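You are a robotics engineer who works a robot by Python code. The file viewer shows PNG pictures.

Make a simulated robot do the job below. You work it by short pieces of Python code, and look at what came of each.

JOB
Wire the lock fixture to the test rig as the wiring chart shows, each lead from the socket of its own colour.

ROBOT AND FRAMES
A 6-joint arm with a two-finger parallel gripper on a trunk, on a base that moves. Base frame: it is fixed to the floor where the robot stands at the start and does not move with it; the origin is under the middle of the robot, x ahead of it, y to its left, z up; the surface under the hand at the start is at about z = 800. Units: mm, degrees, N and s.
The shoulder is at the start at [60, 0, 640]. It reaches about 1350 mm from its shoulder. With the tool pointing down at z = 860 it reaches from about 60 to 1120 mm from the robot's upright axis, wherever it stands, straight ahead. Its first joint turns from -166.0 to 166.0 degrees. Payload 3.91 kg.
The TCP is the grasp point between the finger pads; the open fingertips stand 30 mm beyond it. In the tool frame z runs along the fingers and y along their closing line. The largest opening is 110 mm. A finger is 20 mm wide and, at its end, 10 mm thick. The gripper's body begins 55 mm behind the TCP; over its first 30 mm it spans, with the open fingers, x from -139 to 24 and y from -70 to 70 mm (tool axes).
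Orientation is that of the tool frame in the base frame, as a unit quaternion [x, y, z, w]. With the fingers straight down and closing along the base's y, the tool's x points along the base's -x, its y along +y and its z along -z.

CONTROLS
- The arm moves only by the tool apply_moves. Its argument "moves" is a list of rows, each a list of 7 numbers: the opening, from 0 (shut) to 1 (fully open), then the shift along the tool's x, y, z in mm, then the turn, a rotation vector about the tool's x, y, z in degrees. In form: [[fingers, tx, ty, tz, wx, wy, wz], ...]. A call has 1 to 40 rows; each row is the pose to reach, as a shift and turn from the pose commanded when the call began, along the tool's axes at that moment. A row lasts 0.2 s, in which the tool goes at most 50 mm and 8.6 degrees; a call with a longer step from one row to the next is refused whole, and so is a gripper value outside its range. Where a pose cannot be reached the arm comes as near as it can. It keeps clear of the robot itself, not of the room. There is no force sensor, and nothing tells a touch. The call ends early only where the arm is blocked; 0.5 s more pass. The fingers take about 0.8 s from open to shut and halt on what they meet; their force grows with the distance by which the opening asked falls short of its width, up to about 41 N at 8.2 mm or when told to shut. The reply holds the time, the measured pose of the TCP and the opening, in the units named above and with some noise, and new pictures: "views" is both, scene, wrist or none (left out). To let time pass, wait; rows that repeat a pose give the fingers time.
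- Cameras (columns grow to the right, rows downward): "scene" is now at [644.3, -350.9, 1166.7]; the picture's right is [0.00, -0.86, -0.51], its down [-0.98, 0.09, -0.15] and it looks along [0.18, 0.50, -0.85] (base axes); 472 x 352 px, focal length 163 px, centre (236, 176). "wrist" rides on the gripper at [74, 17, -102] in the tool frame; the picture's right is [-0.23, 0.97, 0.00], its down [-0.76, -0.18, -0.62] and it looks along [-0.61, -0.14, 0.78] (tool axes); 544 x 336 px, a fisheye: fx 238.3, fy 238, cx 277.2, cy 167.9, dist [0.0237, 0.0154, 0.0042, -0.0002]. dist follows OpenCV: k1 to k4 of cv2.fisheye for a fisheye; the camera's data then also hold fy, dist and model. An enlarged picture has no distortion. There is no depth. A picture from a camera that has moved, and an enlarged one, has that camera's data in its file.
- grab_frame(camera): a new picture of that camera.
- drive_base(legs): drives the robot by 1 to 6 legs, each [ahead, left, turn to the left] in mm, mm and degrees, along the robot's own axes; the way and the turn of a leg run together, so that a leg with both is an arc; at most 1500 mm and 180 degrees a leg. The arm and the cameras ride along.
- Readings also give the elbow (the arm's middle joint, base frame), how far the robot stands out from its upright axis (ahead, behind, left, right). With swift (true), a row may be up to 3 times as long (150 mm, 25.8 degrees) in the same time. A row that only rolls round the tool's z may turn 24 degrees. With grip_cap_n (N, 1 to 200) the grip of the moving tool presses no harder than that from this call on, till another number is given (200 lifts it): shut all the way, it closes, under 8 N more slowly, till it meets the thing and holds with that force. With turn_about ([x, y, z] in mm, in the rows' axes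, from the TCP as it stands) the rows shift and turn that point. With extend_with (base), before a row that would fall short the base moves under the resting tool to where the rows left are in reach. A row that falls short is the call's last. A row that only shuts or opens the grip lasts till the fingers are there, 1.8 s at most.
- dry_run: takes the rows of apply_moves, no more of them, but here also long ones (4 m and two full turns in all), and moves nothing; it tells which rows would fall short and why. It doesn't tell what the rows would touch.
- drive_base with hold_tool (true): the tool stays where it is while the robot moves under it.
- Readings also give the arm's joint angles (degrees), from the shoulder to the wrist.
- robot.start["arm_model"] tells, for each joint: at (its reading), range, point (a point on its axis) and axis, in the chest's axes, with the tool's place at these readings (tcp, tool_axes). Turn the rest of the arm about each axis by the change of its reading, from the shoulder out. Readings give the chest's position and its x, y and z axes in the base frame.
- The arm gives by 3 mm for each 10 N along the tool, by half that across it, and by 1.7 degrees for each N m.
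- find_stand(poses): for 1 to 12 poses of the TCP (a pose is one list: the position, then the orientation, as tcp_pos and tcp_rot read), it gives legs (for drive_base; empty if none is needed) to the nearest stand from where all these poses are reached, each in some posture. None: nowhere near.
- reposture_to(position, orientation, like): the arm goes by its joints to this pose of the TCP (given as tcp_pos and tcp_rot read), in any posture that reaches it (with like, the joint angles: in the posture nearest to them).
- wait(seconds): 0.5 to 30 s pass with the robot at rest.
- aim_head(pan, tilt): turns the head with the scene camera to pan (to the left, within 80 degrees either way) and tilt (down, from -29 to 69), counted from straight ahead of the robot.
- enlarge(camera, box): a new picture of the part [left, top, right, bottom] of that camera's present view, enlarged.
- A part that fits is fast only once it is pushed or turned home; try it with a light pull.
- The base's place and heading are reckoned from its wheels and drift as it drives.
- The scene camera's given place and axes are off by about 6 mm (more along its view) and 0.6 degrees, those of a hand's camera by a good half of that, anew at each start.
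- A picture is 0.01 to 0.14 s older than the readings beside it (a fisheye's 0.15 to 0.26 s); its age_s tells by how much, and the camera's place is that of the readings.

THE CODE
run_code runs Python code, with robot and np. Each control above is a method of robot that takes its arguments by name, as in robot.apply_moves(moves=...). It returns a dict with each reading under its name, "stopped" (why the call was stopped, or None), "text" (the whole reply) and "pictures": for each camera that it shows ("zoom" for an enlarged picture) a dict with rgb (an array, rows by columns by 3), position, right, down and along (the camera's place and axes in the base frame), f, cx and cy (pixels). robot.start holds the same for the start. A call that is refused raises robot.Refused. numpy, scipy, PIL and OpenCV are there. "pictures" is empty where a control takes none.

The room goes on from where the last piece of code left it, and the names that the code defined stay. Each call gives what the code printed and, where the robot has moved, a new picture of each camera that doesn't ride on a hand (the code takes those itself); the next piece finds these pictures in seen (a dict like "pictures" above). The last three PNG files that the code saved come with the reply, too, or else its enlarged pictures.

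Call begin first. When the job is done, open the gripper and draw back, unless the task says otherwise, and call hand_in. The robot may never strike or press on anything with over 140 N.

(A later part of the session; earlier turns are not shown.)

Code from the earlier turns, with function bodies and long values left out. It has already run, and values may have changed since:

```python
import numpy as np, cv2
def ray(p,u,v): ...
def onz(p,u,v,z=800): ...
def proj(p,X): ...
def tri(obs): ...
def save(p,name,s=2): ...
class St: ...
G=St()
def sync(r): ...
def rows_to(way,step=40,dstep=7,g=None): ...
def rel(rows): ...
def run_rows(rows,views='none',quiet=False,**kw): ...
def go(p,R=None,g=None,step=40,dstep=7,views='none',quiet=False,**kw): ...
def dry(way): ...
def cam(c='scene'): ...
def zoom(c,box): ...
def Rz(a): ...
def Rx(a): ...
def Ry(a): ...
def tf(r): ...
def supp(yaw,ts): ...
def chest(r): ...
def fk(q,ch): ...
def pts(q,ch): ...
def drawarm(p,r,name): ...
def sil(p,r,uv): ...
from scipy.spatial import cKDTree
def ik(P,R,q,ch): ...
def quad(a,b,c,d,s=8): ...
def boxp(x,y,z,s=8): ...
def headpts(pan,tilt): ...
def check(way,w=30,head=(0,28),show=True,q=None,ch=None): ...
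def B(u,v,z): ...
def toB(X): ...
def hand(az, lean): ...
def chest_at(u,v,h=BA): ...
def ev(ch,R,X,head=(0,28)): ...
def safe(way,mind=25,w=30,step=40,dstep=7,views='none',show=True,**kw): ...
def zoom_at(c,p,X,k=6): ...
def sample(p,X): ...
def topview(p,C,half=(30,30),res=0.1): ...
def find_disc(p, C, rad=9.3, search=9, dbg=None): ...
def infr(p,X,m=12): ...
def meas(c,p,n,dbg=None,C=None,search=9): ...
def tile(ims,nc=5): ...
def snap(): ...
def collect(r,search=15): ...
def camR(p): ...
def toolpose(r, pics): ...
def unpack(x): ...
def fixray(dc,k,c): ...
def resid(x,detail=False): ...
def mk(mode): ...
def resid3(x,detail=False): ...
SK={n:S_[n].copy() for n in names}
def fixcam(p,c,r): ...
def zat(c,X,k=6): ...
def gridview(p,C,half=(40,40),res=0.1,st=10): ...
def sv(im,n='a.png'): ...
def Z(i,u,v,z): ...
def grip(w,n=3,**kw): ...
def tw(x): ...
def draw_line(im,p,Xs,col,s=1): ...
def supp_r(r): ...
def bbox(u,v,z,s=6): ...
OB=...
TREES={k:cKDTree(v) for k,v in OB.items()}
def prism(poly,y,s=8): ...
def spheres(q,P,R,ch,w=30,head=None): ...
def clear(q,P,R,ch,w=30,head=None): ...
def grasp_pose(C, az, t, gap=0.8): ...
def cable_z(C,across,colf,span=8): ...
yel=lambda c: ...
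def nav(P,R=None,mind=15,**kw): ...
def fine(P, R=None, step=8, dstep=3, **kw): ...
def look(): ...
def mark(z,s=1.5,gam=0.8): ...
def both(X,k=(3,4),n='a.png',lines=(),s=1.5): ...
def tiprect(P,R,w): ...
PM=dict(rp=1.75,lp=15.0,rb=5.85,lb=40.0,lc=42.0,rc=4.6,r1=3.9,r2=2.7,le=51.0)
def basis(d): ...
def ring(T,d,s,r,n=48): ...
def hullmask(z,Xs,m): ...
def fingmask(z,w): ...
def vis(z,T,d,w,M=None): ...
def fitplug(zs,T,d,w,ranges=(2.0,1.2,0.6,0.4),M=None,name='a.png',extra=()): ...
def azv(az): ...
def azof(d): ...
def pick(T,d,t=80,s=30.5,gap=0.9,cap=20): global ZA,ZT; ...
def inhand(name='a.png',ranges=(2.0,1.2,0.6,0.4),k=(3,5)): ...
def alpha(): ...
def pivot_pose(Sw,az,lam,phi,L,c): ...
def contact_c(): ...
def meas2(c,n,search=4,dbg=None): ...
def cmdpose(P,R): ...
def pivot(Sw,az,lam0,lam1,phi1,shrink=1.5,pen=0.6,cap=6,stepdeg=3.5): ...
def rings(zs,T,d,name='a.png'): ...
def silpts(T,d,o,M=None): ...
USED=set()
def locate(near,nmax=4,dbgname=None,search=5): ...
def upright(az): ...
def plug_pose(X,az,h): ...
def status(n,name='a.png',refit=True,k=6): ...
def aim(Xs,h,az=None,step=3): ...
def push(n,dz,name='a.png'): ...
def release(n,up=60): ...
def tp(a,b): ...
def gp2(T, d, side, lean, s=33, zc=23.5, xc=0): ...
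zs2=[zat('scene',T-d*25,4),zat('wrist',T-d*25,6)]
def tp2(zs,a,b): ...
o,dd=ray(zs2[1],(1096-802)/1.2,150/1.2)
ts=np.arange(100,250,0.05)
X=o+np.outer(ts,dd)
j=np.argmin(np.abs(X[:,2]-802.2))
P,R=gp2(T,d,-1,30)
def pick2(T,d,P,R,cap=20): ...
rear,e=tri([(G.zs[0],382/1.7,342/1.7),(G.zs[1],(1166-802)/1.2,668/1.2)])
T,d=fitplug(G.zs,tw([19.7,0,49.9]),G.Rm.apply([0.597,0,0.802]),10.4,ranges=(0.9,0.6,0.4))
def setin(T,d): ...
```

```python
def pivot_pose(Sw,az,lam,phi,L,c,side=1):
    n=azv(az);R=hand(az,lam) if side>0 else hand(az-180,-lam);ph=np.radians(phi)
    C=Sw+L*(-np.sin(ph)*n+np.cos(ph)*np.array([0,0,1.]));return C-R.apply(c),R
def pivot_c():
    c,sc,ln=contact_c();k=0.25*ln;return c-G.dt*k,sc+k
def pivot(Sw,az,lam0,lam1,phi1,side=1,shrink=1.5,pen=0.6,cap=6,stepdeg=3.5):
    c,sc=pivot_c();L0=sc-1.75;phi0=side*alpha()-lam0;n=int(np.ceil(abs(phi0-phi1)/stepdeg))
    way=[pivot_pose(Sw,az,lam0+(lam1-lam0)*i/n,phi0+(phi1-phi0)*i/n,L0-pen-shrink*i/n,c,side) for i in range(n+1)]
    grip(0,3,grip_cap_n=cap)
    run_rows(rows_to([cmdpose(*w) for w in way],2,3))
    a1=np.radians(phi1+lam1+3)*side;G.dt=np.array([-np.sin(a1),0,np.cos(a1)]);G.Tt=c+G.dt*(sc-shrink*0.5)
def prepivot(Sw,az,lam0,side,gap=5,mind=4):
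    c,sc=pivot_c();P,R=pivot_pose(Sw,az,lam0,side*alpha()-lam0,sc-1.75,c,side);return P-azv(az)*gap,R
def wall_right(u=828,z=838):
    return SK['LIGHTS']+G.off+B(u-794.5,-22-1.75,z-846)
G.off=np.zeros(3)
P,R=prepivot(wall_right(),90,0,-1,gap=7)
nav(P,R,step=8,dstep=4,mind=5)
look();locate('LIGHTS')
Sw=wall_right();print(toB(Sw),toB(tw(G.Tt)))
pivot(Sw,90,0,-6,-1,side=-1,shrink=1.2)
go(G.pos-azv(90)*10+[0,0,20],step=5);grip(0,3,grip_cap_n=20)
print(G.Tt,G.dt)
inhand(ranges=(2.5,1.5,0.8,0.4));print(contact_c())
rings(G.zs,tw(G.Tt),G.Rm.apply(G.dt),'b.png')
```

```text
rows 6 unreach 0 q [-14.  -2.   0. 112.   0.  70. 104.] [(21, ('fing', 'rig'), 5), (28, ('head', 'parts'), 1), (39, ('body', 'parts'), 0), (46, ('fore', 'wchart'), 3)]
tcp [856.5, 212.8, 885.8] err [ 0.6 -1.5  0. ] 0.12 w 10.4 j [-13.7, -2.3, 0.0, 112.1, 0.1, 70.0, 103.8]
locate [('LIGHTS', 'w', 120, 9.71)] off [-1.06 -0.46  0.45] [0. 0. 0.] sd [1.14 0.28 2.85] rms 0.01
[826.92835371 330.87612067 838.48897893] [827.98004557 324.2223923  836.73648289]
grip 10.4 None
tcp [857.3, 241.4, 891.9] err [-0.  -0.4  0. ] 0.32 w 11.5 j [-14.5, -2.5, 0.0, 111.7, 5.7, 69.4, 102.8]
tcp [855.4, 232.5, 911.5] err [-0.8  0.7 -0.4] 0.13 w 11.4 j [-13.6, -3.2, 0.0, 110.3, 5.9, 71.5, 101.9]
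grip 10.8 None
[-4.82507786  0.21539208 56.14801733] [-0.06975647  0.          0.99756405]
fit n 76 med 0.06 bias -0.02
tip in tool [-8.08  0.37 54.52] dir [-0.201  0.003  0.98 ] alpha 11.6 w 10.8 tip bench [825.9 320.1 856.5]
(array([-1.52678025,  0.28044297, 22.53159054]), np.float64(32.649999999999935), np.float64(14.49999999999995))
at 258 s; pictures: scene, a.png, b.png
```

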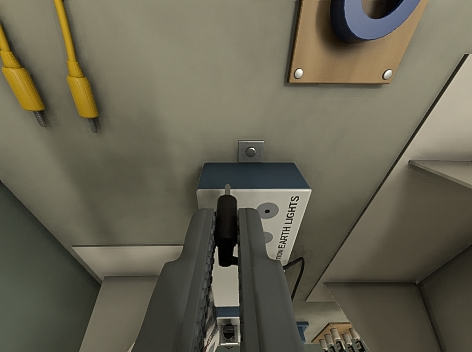

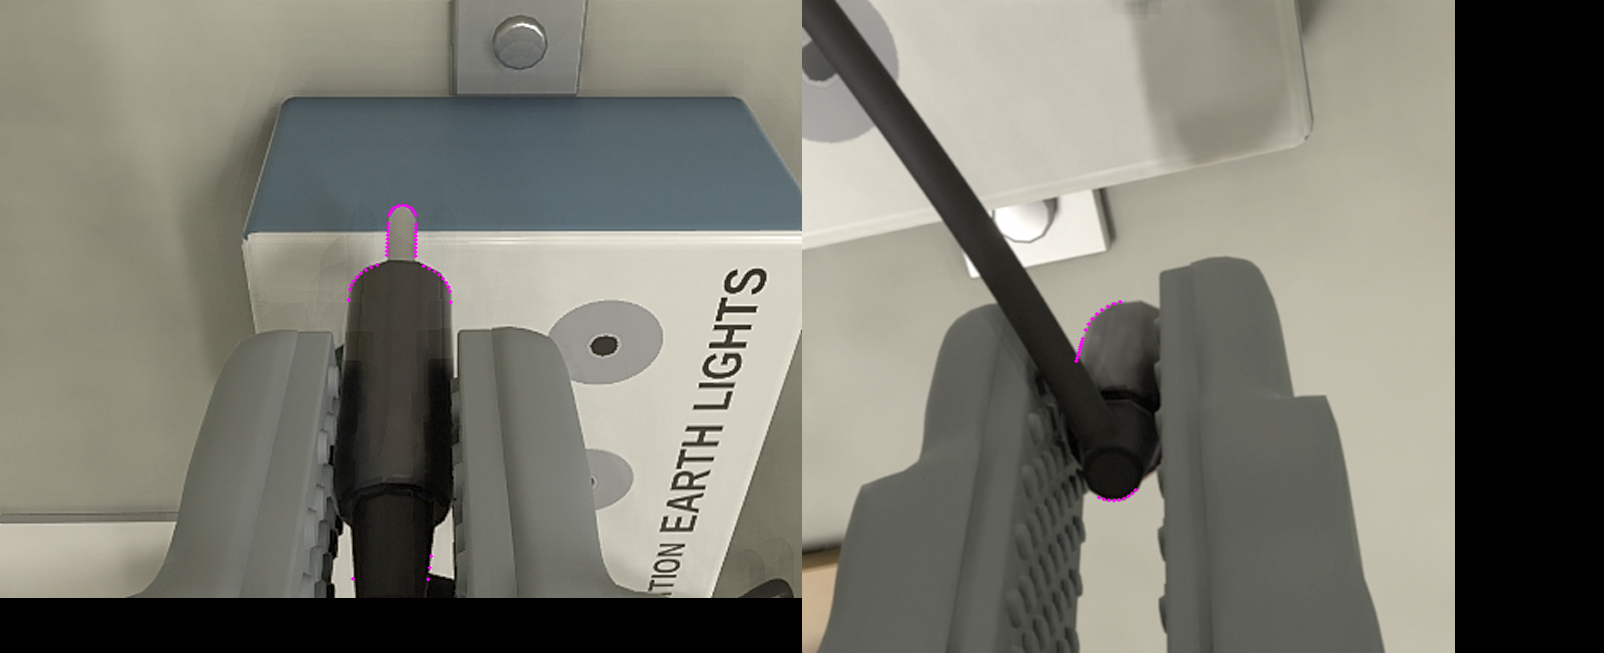

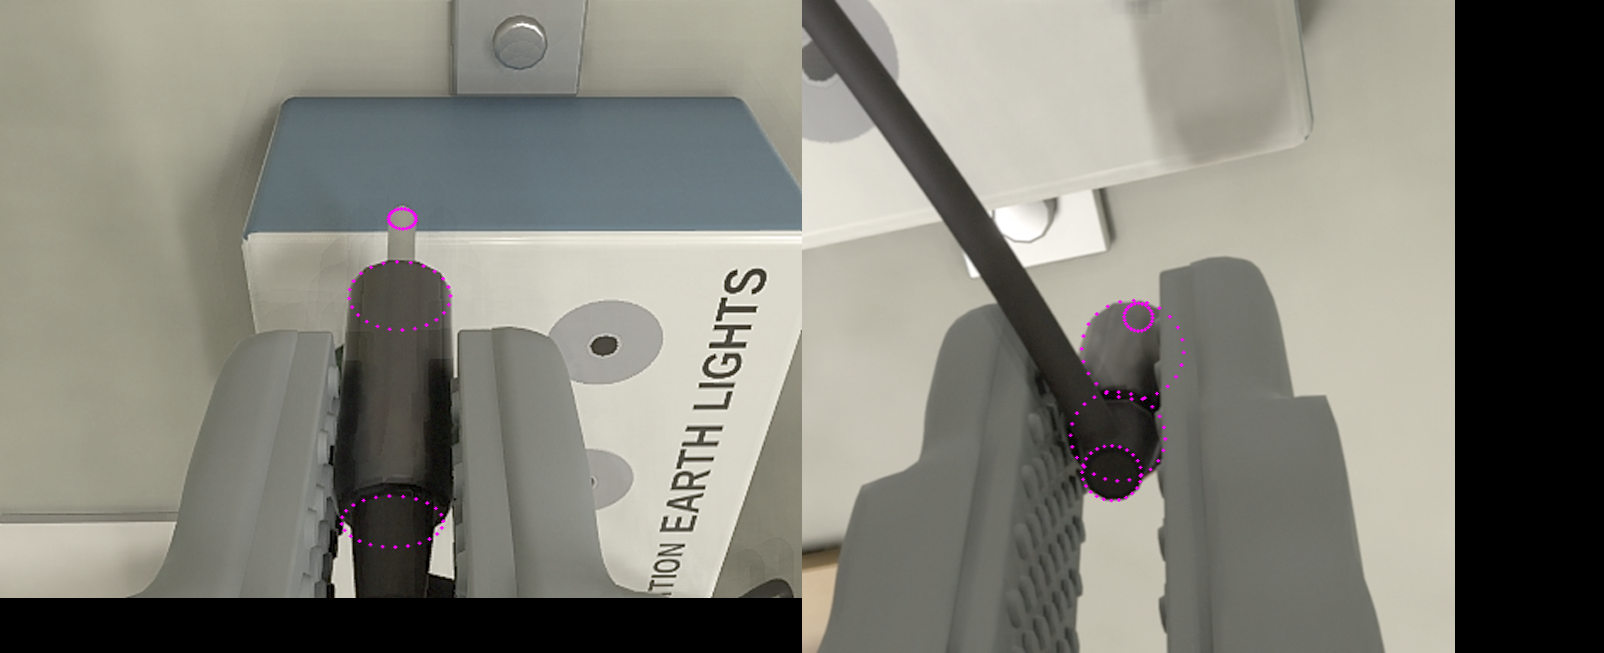

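```python
PM.update(lb=39.5,lc=41.4,le=50.5,r2=2.55)
grip(0,3,grip_cap_n=200)
P,R=plug_pose(SK['IGNITION'],-90,30)
nav(G.pos+[0,0,25],R,step=10);nav(P,R,step=12)
look();save(G.S,'b.png',2);save(G.W,'c.png',1.5)
P,R=plug_pose(SK['IGNITION'],-90,8);nav(P,R,step=8,mind=4)
Xs=status('IGNITION')
```

```text
grip 10.5 None
rows 2 unreach 0 q [-11.  -4.   0. 109.  12.  73.  98.] [(44, ('fing', 'rig'), 0), (69, ('fore', 'wchart'), 0), (75, ('head', 'parts'), 0), (89, ('fing', 'parts'), 0)]
tcp [855.1, 231.7, 936.8] err [-1.1 -0.1 -0.1] 0.26 w 10.5 j [-11.4, -3.9, 0.0, 108.6, 11.9, 73.4, 98.3]
rows 6 unreach 0 q [-22.  -4.   0. 109.  11.  70. 109.] [(48, ('fing', 'rig'), 2), (65, ('fore', 'wchart'), 5), (82, ('head', 'parts'), 0), (94, ('head', 'rig'), 5)]
tcp [834.4, 336.7, 931.4] err [-1.5  0.7  0.3] 0.26 w 10.5 j [-22.5, -3.9, 0.0, 109.3, 11.4, 70.6, 109.3]
rows 2 unreach 0 q [-22.  -3.   0. 111.  12.  68. 109.] [(32, ('fing', 'rig'), 1), (51, ('fore', 'wchart'), 1), (72, ('head', 'rig'), 1), (93, ('body', 'ichart'), 1)]
tcp [834.6, 335.7, 910.0] err [-1.3 -0.3  0.9] 0.26 w 10.5 j [-22.5, -3.5, 0.0, 111.2, 11.6, 68.3, 108.8]
fit n 75 med 0.059 bias -0.02
tip in tool [-8.07  0.26 54.33] dir [-0.197  0.001  0.98 ] alpha 11.3 w 10.5 tip bench [793.3 426.9 855.2]
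locate [('IGNITION', 's', 112, 9.73), ('EARTH', 's', 120, 9.7), ('LIGHTS', 's', 120, 9.73), ('YELLOW', 's', 120, 9.68), ('HORN', 'w', 120, 9.64), ('BATTERY', 'w', 120, 9.64)] off [-0.6  -0.85  1.21] [ 0.02 -0.    0.07] sd [0.03 0.06 0.12] rms 0.38
IGNITION tip-socket (u,v,z) [-1.08  0.36  7.89] tilt [-0.3   0.26]
at 264 s; pictures: scene, b.png, c.png, a.png
```

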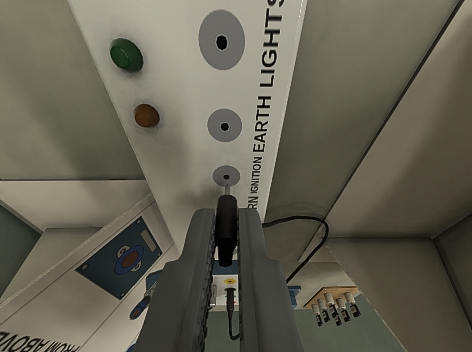

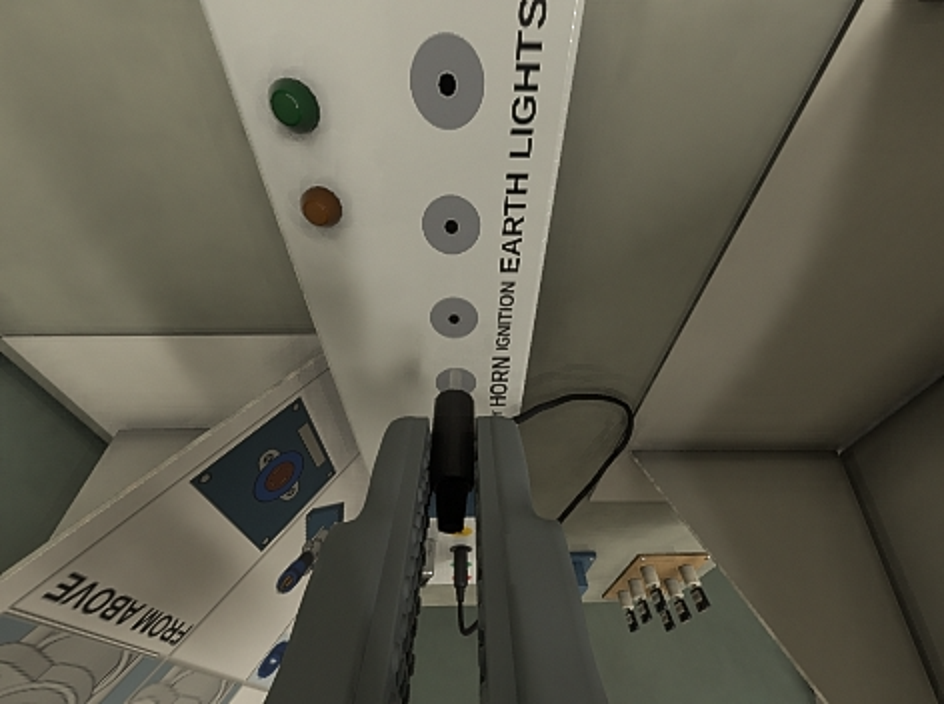

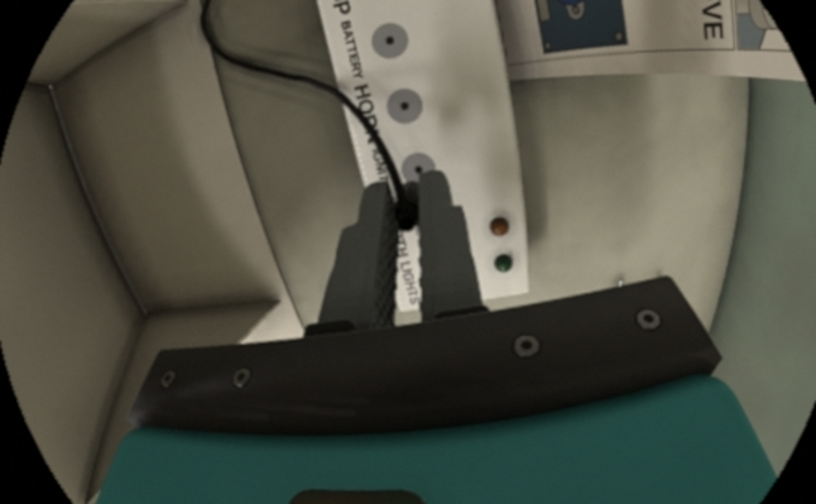

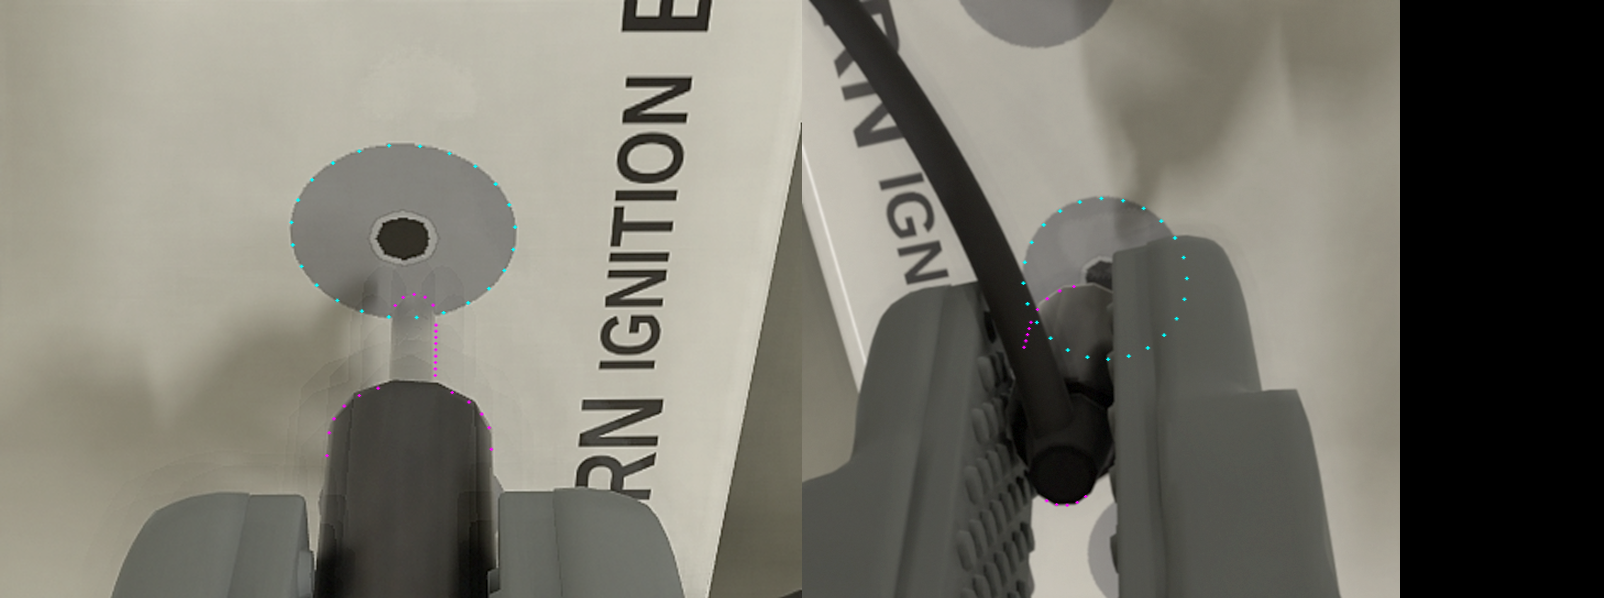

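```python
aim(Xs,2,-90)
Xs=status('IGNITION','b.png')
e=tw(G.Tt)-Xs
if np.hypot(*e[:2])<0.8:
    P=Xs-G.Rm.apply(G.Tt)
    run_rows(rows_to([cmdpose(P+[0,0,1],G.Rm),cmdpose(P+[0,0,-6],G.Rm)],1.5))
    Xs=status('IGNITION')
```

```text
tcp [836.3, 337.1, 903.1] err [-0.4  1.3 -0.1] 0.33 w 10.5 j [-22.5, -3.4, 0.0, 111.7, 11.5, 67.3, 108.6]
fit n 76 med 0.06 bias -0.02
tip in tool [-8.15  0.3  54.26] dir [-0.199  0.002  0.98 ] alpha 11.5 w 10.5 tip bench [795.1 428.6 847.8]
locate [('IGNITION', 's', 111, 9.48), ('EARTH', 's', 120, 9.44), ('LIGHTS', 's', 120, 9.47), ('YELLOW', 's', 114, 9.48), ('HORN', 'w', 120, 9.5), ('BATTERY', 'w', 120, 9.51)] off [-0.47  1.05 -0.15] [ 0.06 -0.01  0.03] sd [0.03 0.04 0.1 ] rms 0.22
IGNITION tip-socket (u,v,z) [0.64 0.17 1.91] tilt [0.08 0.15]
tcp [834.6, 336.0, 896.7] err [-1.4  0.3  1.4] 0.28 w 10.5 j [-22.6, -3.3, 0.0, 112.4, 11.4, 66.4, 108.5]
fit n 76 med 0.064 bias 0.02
tip in tool [-8.1   0.17 54.23] dir [-0.199 -0.001  0.98 ] alpha 11.5 w 10.5 tip bench [795.2 426.7 840.9]
locate [('IGNITION', 's', 94, 9.73), ('EARTH', 's', 120, 9.7), ('LIGHTS', 's', 120, 9.74), ('YELLOW', 's', 116, 9.67), ('HORN', 'w', 120, 9.64), ('BATTERY', 'w', 120, 9.62)] off [ 0.4  -0.49  0.45] [-0.    0.    0.01] sd [0.03 0.07 0.14] rms 0.49
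IGNITION tip-socket (u,v,z) [-0.16 -0.21 -5.56] tilt [ 0.31 -0.06]
at 268 s; pictures: scene, b.png, a.png
```

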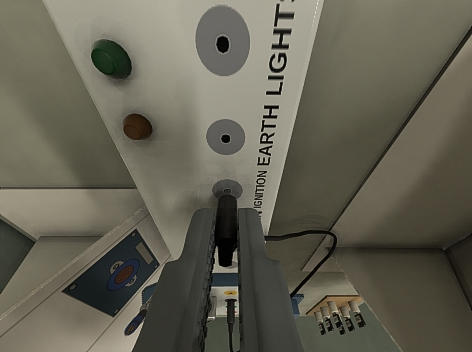

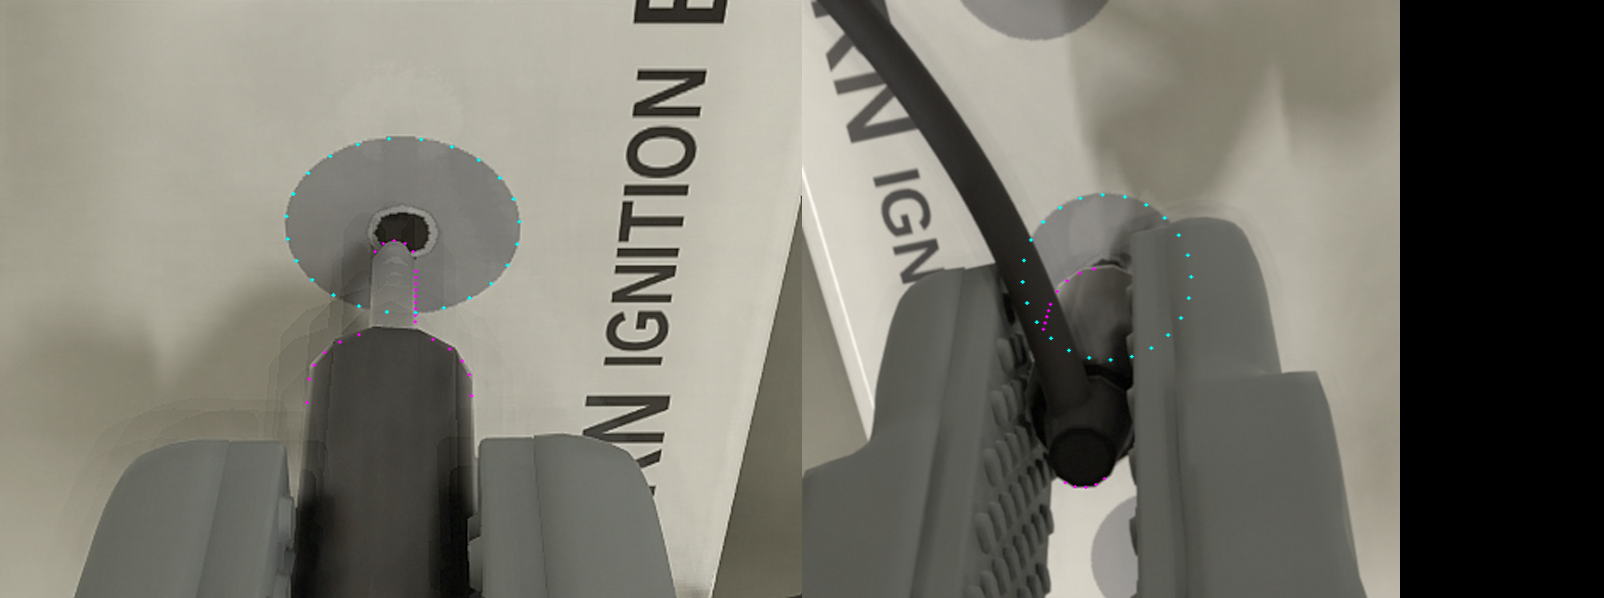

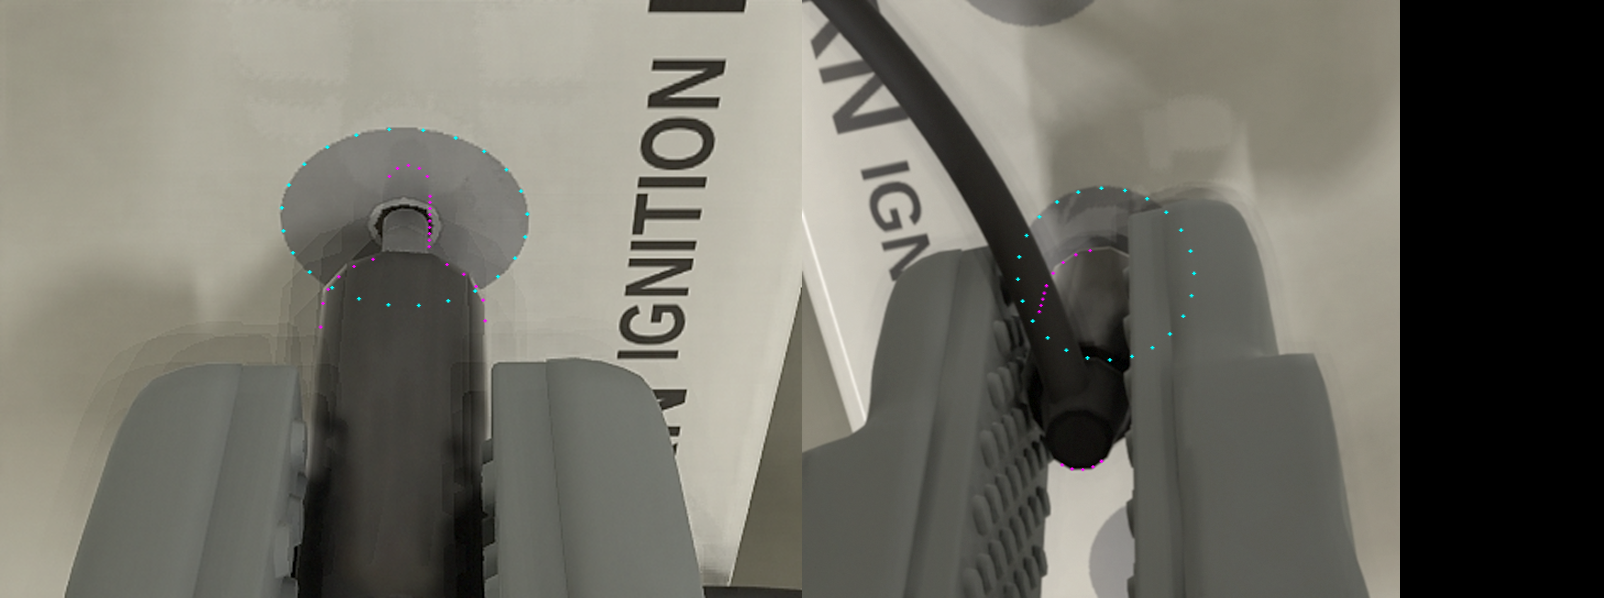

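```python
def home(n):
    push(n,15,'b.png');push(n,3,'b.png')
    lag=G.P[2]-G.pos[2]
    go(G.pos+[0,0,lag+1.3],step=2);status(n,'a.png')
home('IGNITION')
```

```text
tcp [835.3, 335.1, 887.3] err [-0.7 -0.6  7. ] 0.48 w 10.5 j [-22.6, -3.0, 0.0, 113.1, 11.6, 65.4, 108.3]
fit n 53 med 0.05 bias 0.02
tip in tool [-7.81  0.31 54.74] dir [-0.188  0.001  0.982] alpha 10.8 w 10.5 tip bench [794.9 426.8 832.1]
locate [('IGNITION', 's', 87, 9.62), ('EARTH', 's', 120, 9.59), ('LIGHTS', 's', 111, 9.6), ('STOP', 's', 101, 9.64), ('HORN', 'w', 120, 9.6), ('BATTERY', 'w', 120, 9.58)] off [-0.1  -0.83  0.26] [ 0.13 -0.01  0.02] sd [0.03 0.06 0.12] rms 0.46
IGNITION tip-socket (u,v,z) [  0.02   0.29 -14.2 ] tilt [0.39 0.9 ]
tcp [835.3, 335.0, 887.3] err [-0.7 -0.7 10. ] 0.48 w 10.5 j [-22.5, -3.0, 0.0, 113.1, 11.7, 65.3, 108.2]
fit n 55 med 0.032 bias 0.02
tip in tool [-7.8   0.29 54.73] dir [-0.188  0.     0.982] alpha 10.8 w 10.5 tip bench [794.9 426.7 832.1]
locate [('IGNITION', 's', 87, 9.65), ('EARTH', 's', 120, 9.62), ('LIGHTS', 's', 111, 9.65), ('STOP', 's', 101, 9.62), ('HORN', 'w', 120, 9.6), ('BATTERY', 'w', 120, 9.59)] off [-0.12 -0.9   0.27] [ 0.04 -0.    0.01] sd [0.03 0.07 0.13] rms 0.47
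IGNITION tip-socket (u,v,z) [  0.03   0.26 -14.19] tilt [0.37 0.9 ]
tcp [835.6, 335.3, 887.3] err [-0.4 -0.4 -1.3] 0.24 w 10.5 j [-22.7, -3.0, 0.0, 113.0, 11.3, 65.7, 108.5]
fit n 52 med 0.031 bias 0.0
tip in tool [-7.81  0.24 54.72] dir [-0.188 -0.001  0.982] alpha 10.8 w 10.5 tip bench [794.7 426.8 832.1]
locate [('IGNITION', 's', 87, 9.64), ('EARTH', 's', 120, 9.61), ('LIGHTS', 's', 112, 9.62), ('STOP', 's', 100, 9.68), ('HORN', 'w', 120, 9.6), ('BATTERY', 'w', 120, 9.6)] off [-0.23 -0.77  0.24] [ 0.13 -0.01  0.05] sd [0.03 0.07 0.13] rms 0.5
IGNITION tip-socket (u,v,z) [ -0.05   0.22 -14.18] tilt [-0.02  0.56]
at 273 s; pictures: scene, b.png, a.png
```

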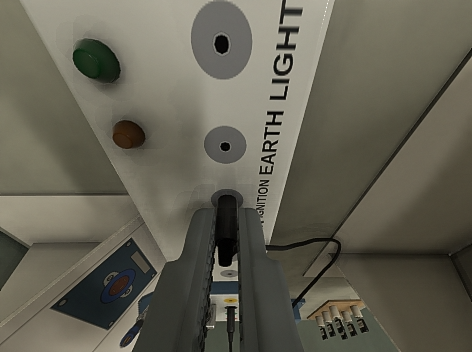

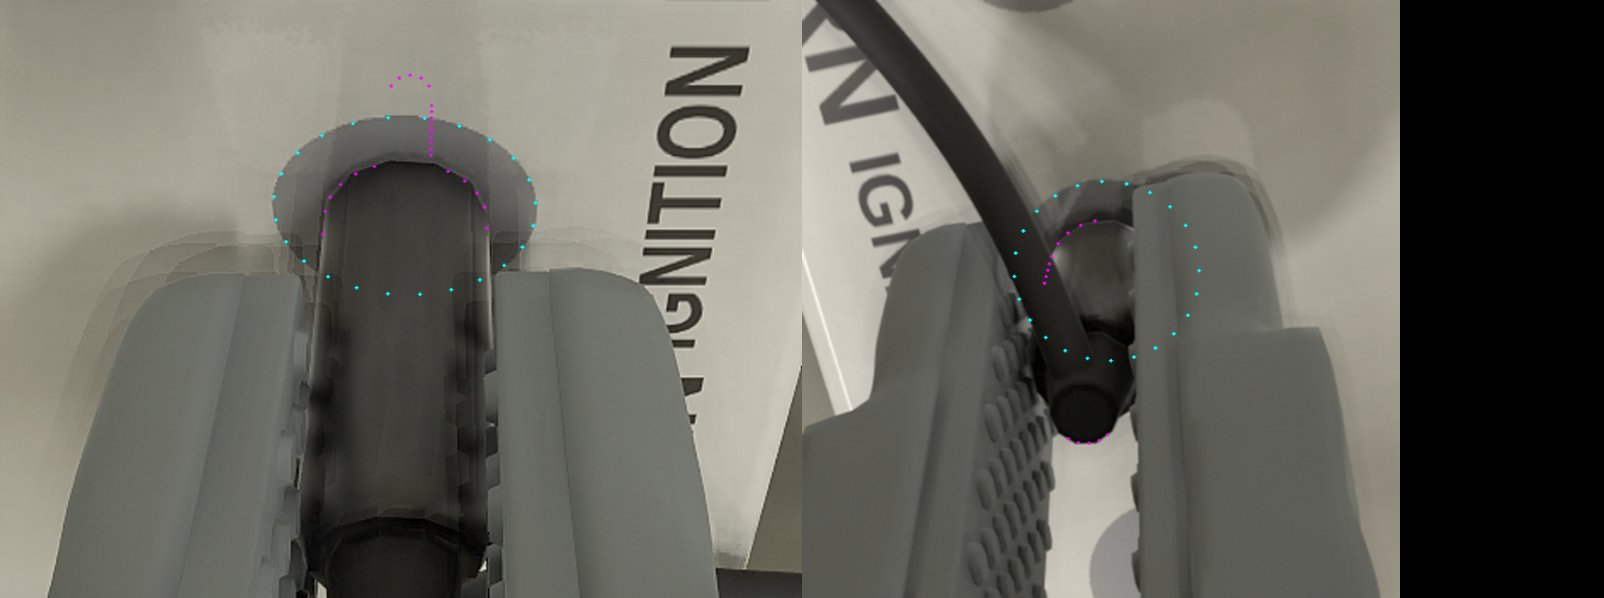

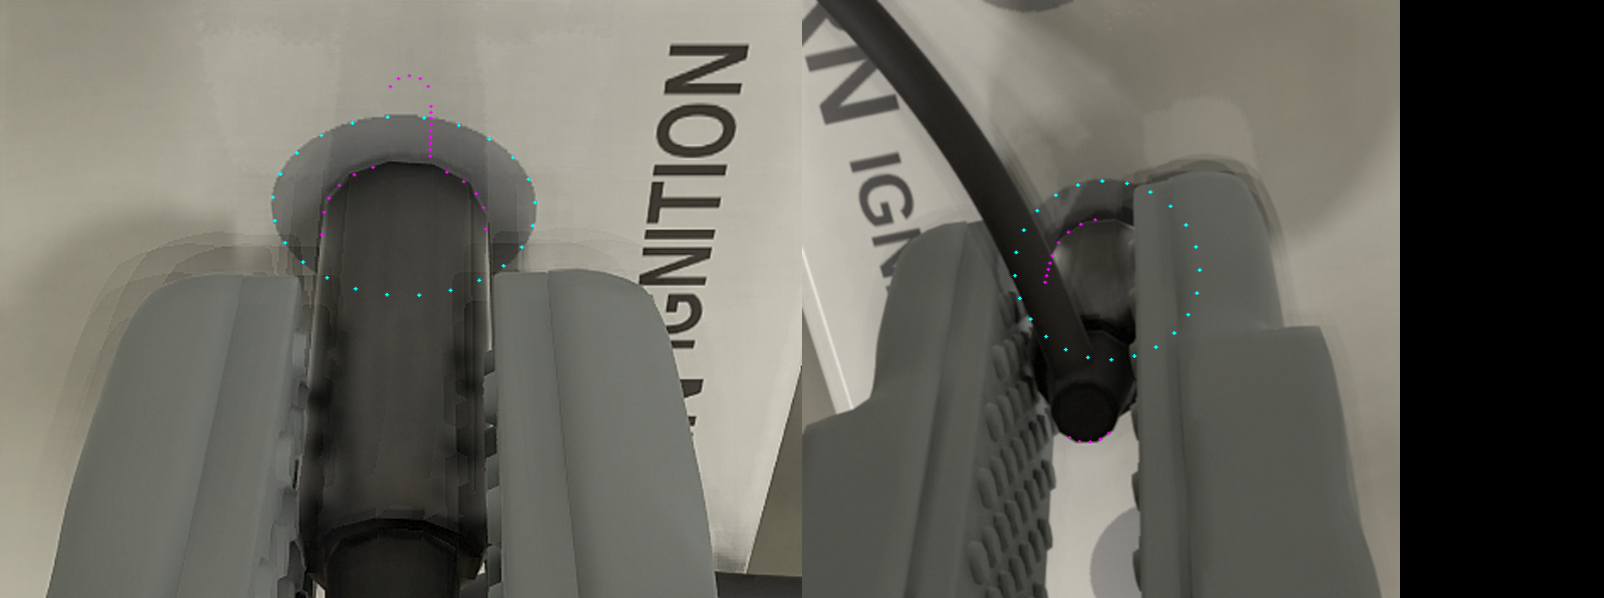

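```python
release('IGNITION')
grip(110,4)
nav(B(820,330,960),hand(-90,35),step=20)
look();z1=zat('scene',SK['IGNITION']+[0,0,12],4);z2=zat('scene',SK['BLACK']+[0,0,12],6)
sv(np.hstack([mark(z1,1.7),mark(z2,1.7)]),'b.png')
nav(B(830,350,1060),hand(-45,0));nav(B(830,480,1070),hand(0,0))
look();save(G.S,'a.png',3)
```

```text
grip 16.6 None
tcp [833.2, 321.1, 949.1] err [-1.2 -0.   2. ] 0.24 w 16.6 j [-21.2, -4.8, 0.0, 108.4, 10.9, 72.2, 108.4]
grip 110.1 None
rows 5 unreach 0 q [ -4.  -5.   0. 111.  37.  74.  84.] [(65, ('fing', 'rig'), 0), (68, ('head', 'parts'), 4), (73, ('fore', 'wchart'), 2), (79, ('fing', 'ichart'), 0)]
tcp [851.1, 239.3, 959.9] err [ 0.3 -0.2 -0.1] 0.35 w 110.1 j [-4.2, -5.4, 0.0, 111.2, 36.5, 74.7, 84.0]
rows 12 unreach 0 q [-18.  -2.   0.  94.   0.  88.  63.] [(82, ('head', 'parts'), 0), (85, ('fore', 'wchart'), 0), (91, ('fing', 'rig'), 0), (109, ('fing', 'parts'), 0)]
tcp [862.1, 259.3, 1059.7] err [-0.8  1.  -0.3] 0.41 w 110.1 j [-18.1, -2.8, 0.0, 94.2, 0.0, 88.2, 63.2]
rows 9 unreach 0 q [-29.   3.   0.  87.   0.  90.  30.] [(93, ('head', 'ichart'), 5), (93, ('upper', 'wchart'), 8), (107, ('fing', 'ichart'), 2), (108, ('head', 'wall'), 4)]
tcp [875.7, 388.8, 1069.8] err [-1.3  1.2 -0.2] 0.26 w 110.1 j [-29.6, 2.3, 0.0, 87.6, -0.1, 89.7, 29.8]
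at 287 s; pictures: scene, b.png, a.png
```

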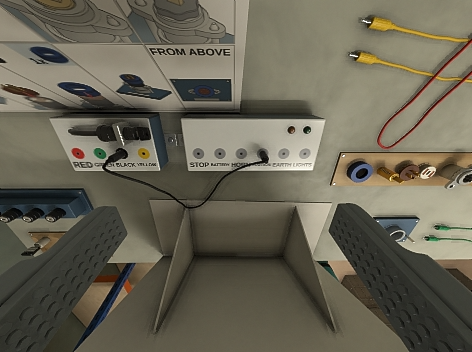

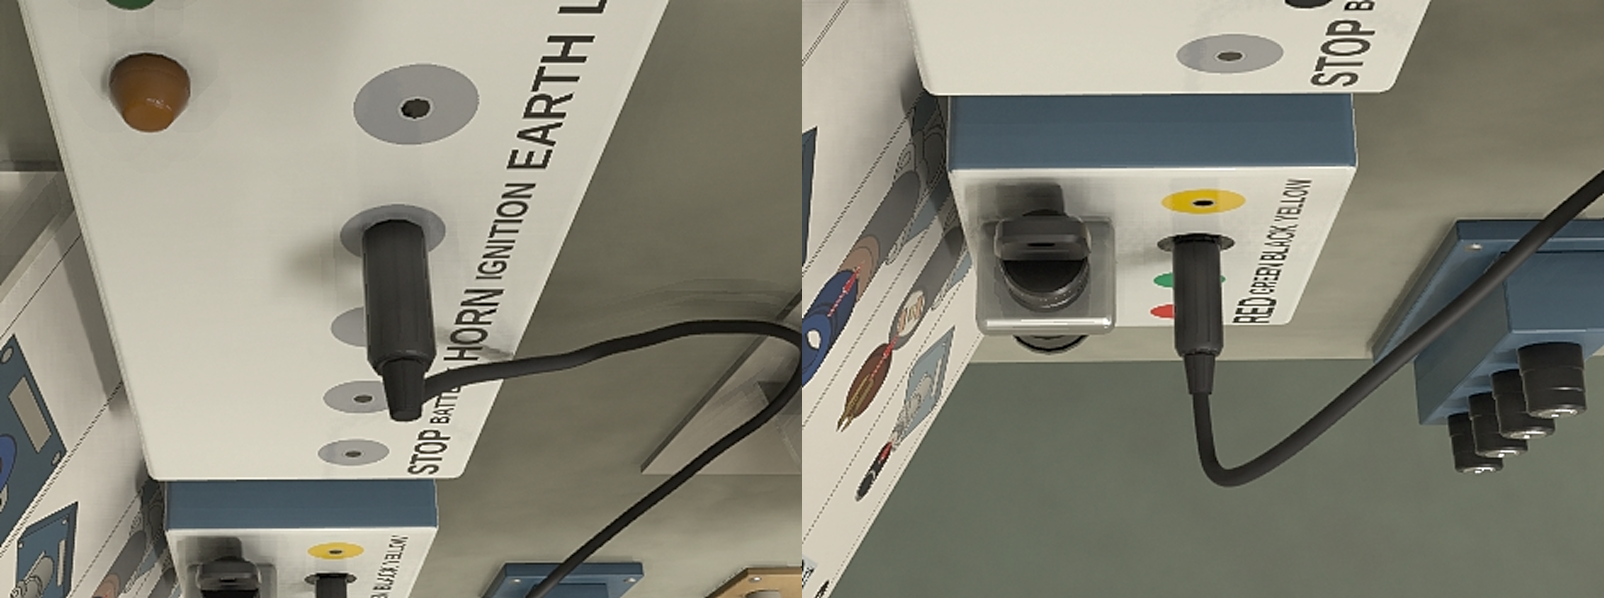

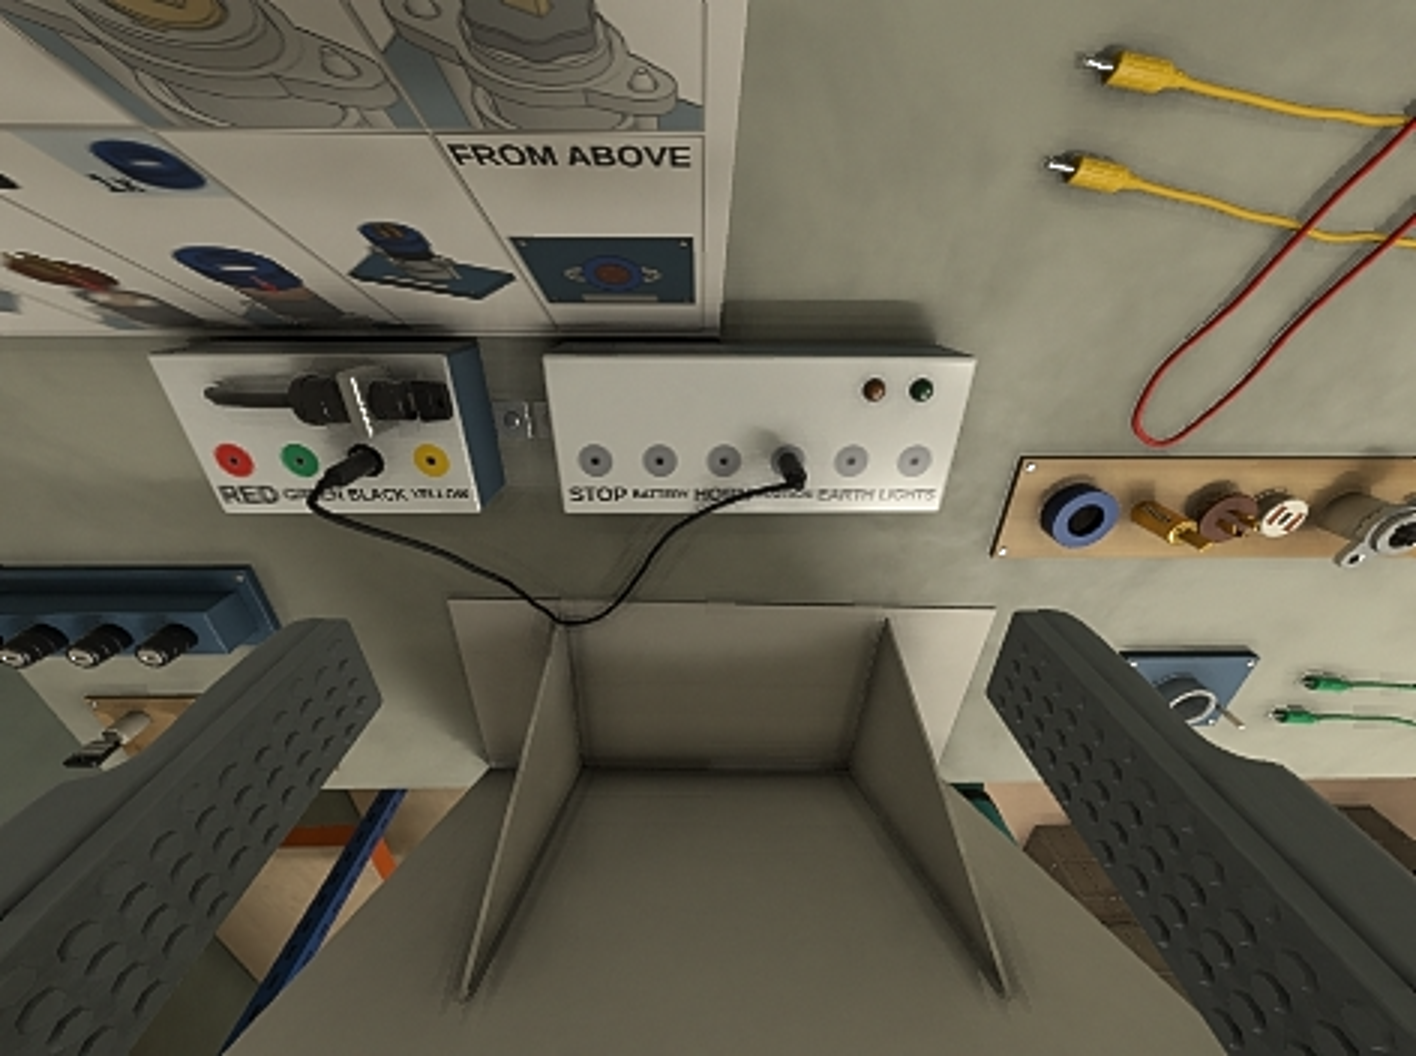

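```python
OB['plugs']=np.vstack([bbox([toB(SK[n])[0]-6,toB(SK[n])[0]+6],[toB(SK[n])[1]-6,toB(SK[n])[1]+6],[846,882],4) for n in USED]);TREES['plugs']=cKDTree(OB['plugs'])
grip(26,4)
nav(B(860,200,1020),hand(-15,-10));nav(B(940,80,900),hand(-30,-25))
look();save(G.S,'b.png',2.5);save(G.W,'c.png',2)
sv(gridview(G.S,B(990,65,807),(70,80),0.14),'a.png')
```

```text
grip 25.6 None
rows 15 unreach 0 q [ -4.  -6.   0. 102.  -3.  74.  19.] [(90, ('head', 'ichart'), 2), (95, ('head', 'wall'), 14), (96, ('upper', 'wchart'), 0), (124, ('fore', 'fchart'), 0)]
tcp [876.3, 106.1, 1020.9] err [-0.3  0.1  0.9] 0.35 w 25.6 j [-3.7, -5.8, 0.0, 101.6, -3.2, 74.8, 19.2]
rows 10 unreach 0 q [  5.   0.   0. 110. -14.  48.  33.] [(43, ('head', 'wall'), 9), (88, ('body', 'wall'), 9), (88, ('fing', 'wall'), 9), (96, ('wcam', 'parts'), 9)]
tcp [943.0, -21.8, 901.2] err [-0.1  0.2  1.2] 0.36 w 25.6 j [5.1, -0.1, 0.0, 110.1, -13.8, 48.0, 32.5]
at 293 s; pictures: scene, b.png, c.png, a.png
```

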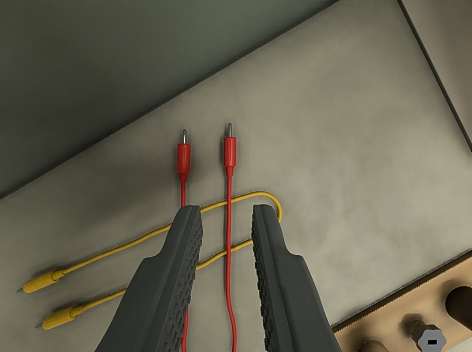

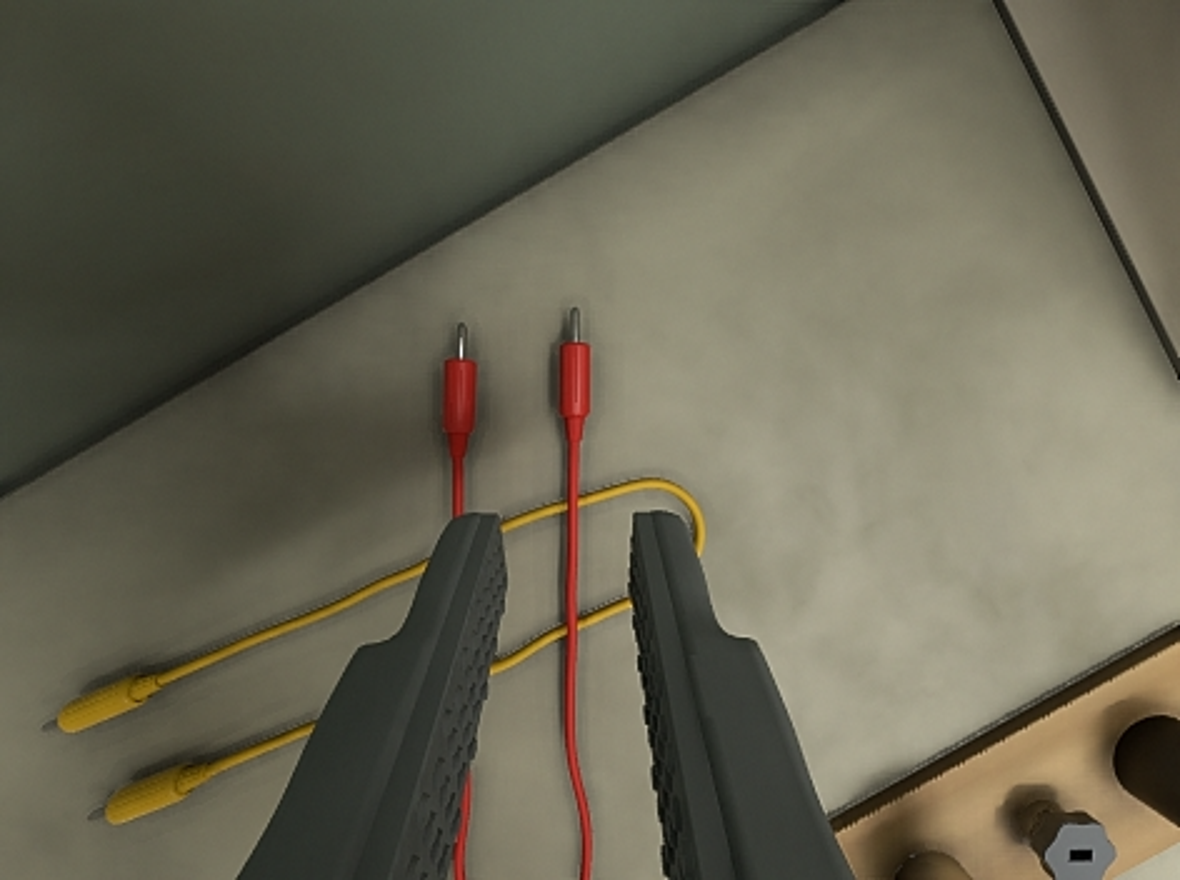

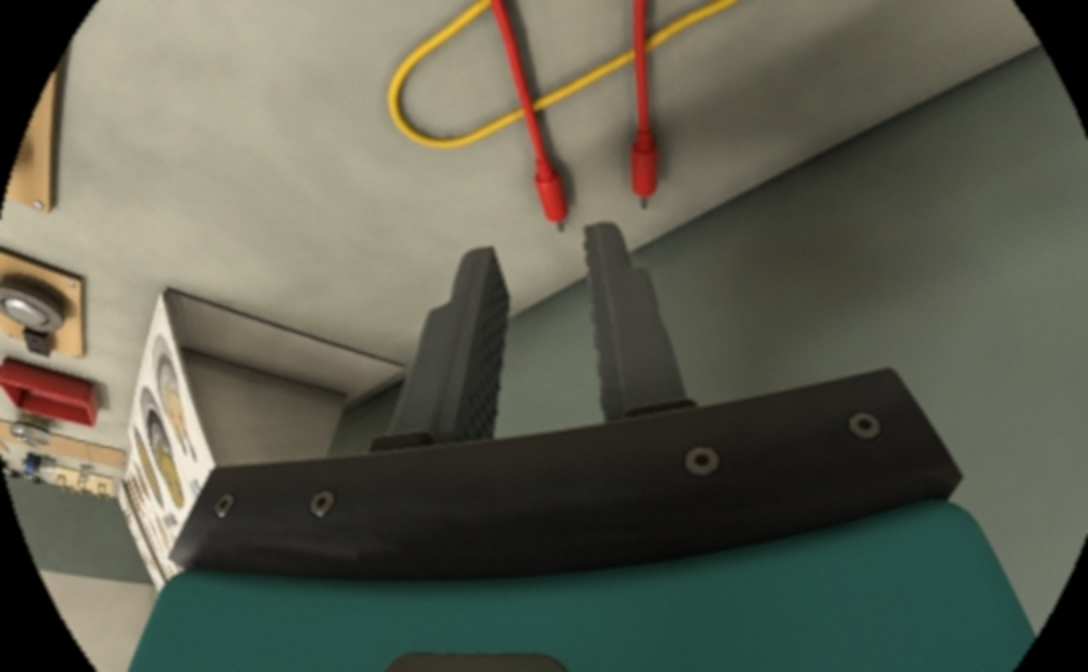

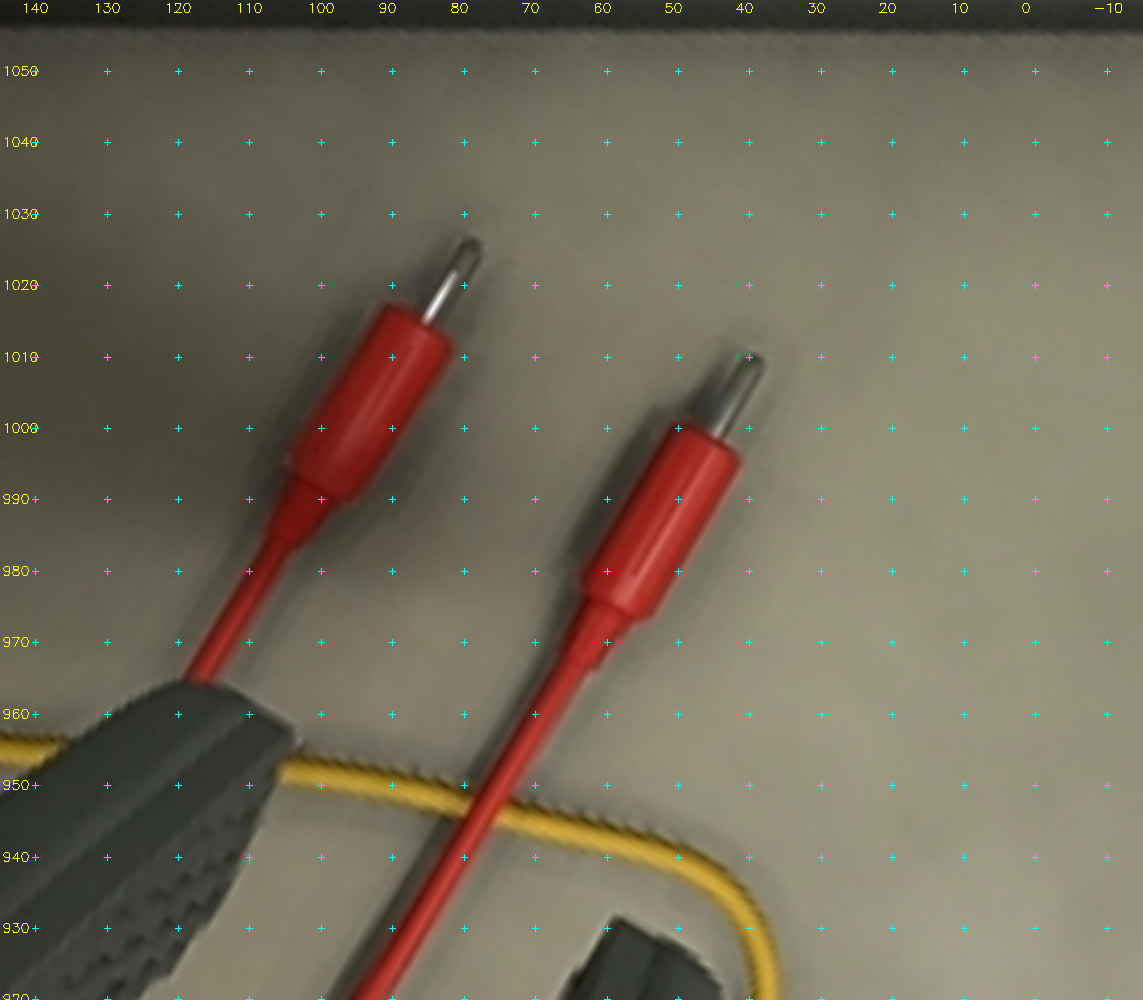

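```python
T,d=B(1010.5,38.8,807),azv(-29.5)
zs=[zat('scene',T-d*22,4),zat('wrist',T-d*22,6)]
T,d=fitplug(zs,T,d,26,ranges=(1.2,.6,.4));print(toB(T).round(2),azof(d),d[2])
ch=chest(G.last)
for t in (55,60,65,70):
    P,R,c=grasp_pose(T-d*35,azof(d),t,0.9);q,e=ik(P,R,G.last['joint angles'],ch)
    print(t,c.round(1),[(round(a),b,k) for a,b,k in clear(q,P,R,ch,24)[:4]],q.round())
Rr=hand(-29.5,-28)
check([(B(950,70,1100),Rr),(B(900,90,1330),Rr),(B(850,120,1330),hand(0,-30)),(B(830,300,1200),hand(45,-15)),(B(810,500,1000),hand(90,0))])
```

```text
fit n 260 med 0.062 bias 0.02
[1010.68   38.64  806.37] -30.9848935924065 -0.017372498935685828
55 [ 5.6  0.  26.9] [(25, 'head', 'wall'), (54, 'fing', 'wall'), (61, 'body', 'table'), (62, 'wcam', 'table')] [  5.   4.   0. 116. -29.  32.  47.]
60 [ 5.   0.  27.1] [(17, 'head', 'wall'), (54, 'fing', 'wall'), (59, 'body', 'wall'), (67, 'body', 'table')] [  6.   5.   0. 113. -21.  36.  40.]
65 [ 4.1  0.  27.2] [(11, 'head', 'wall'), (53, 'body', 'wall'), (54, 'fing', 'wall'), (71, 'body', 'table')] [  7.   6.   0. 111. -15.  41.  34.]
70 [ 2.7  0.  27.3] [(2, 'head', 'wall'), (48, 'body', 'wall'), (55, 'fing', 'wall'), (67, 'fore', 'wall')] [  7.   7.   0. 109. -11.  46.  30.]
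rows 56 unreach 0 q [-32.   2.   0.  95.   0.  83. -58.] [(37, ('head', 'wall'), 10), (76, ('fing', 'wall'), 10), (82, ('body', 'wall'), 10), (95, ('upper', 'wchart'), 55)]
at 293 s; pictures: a.png
```

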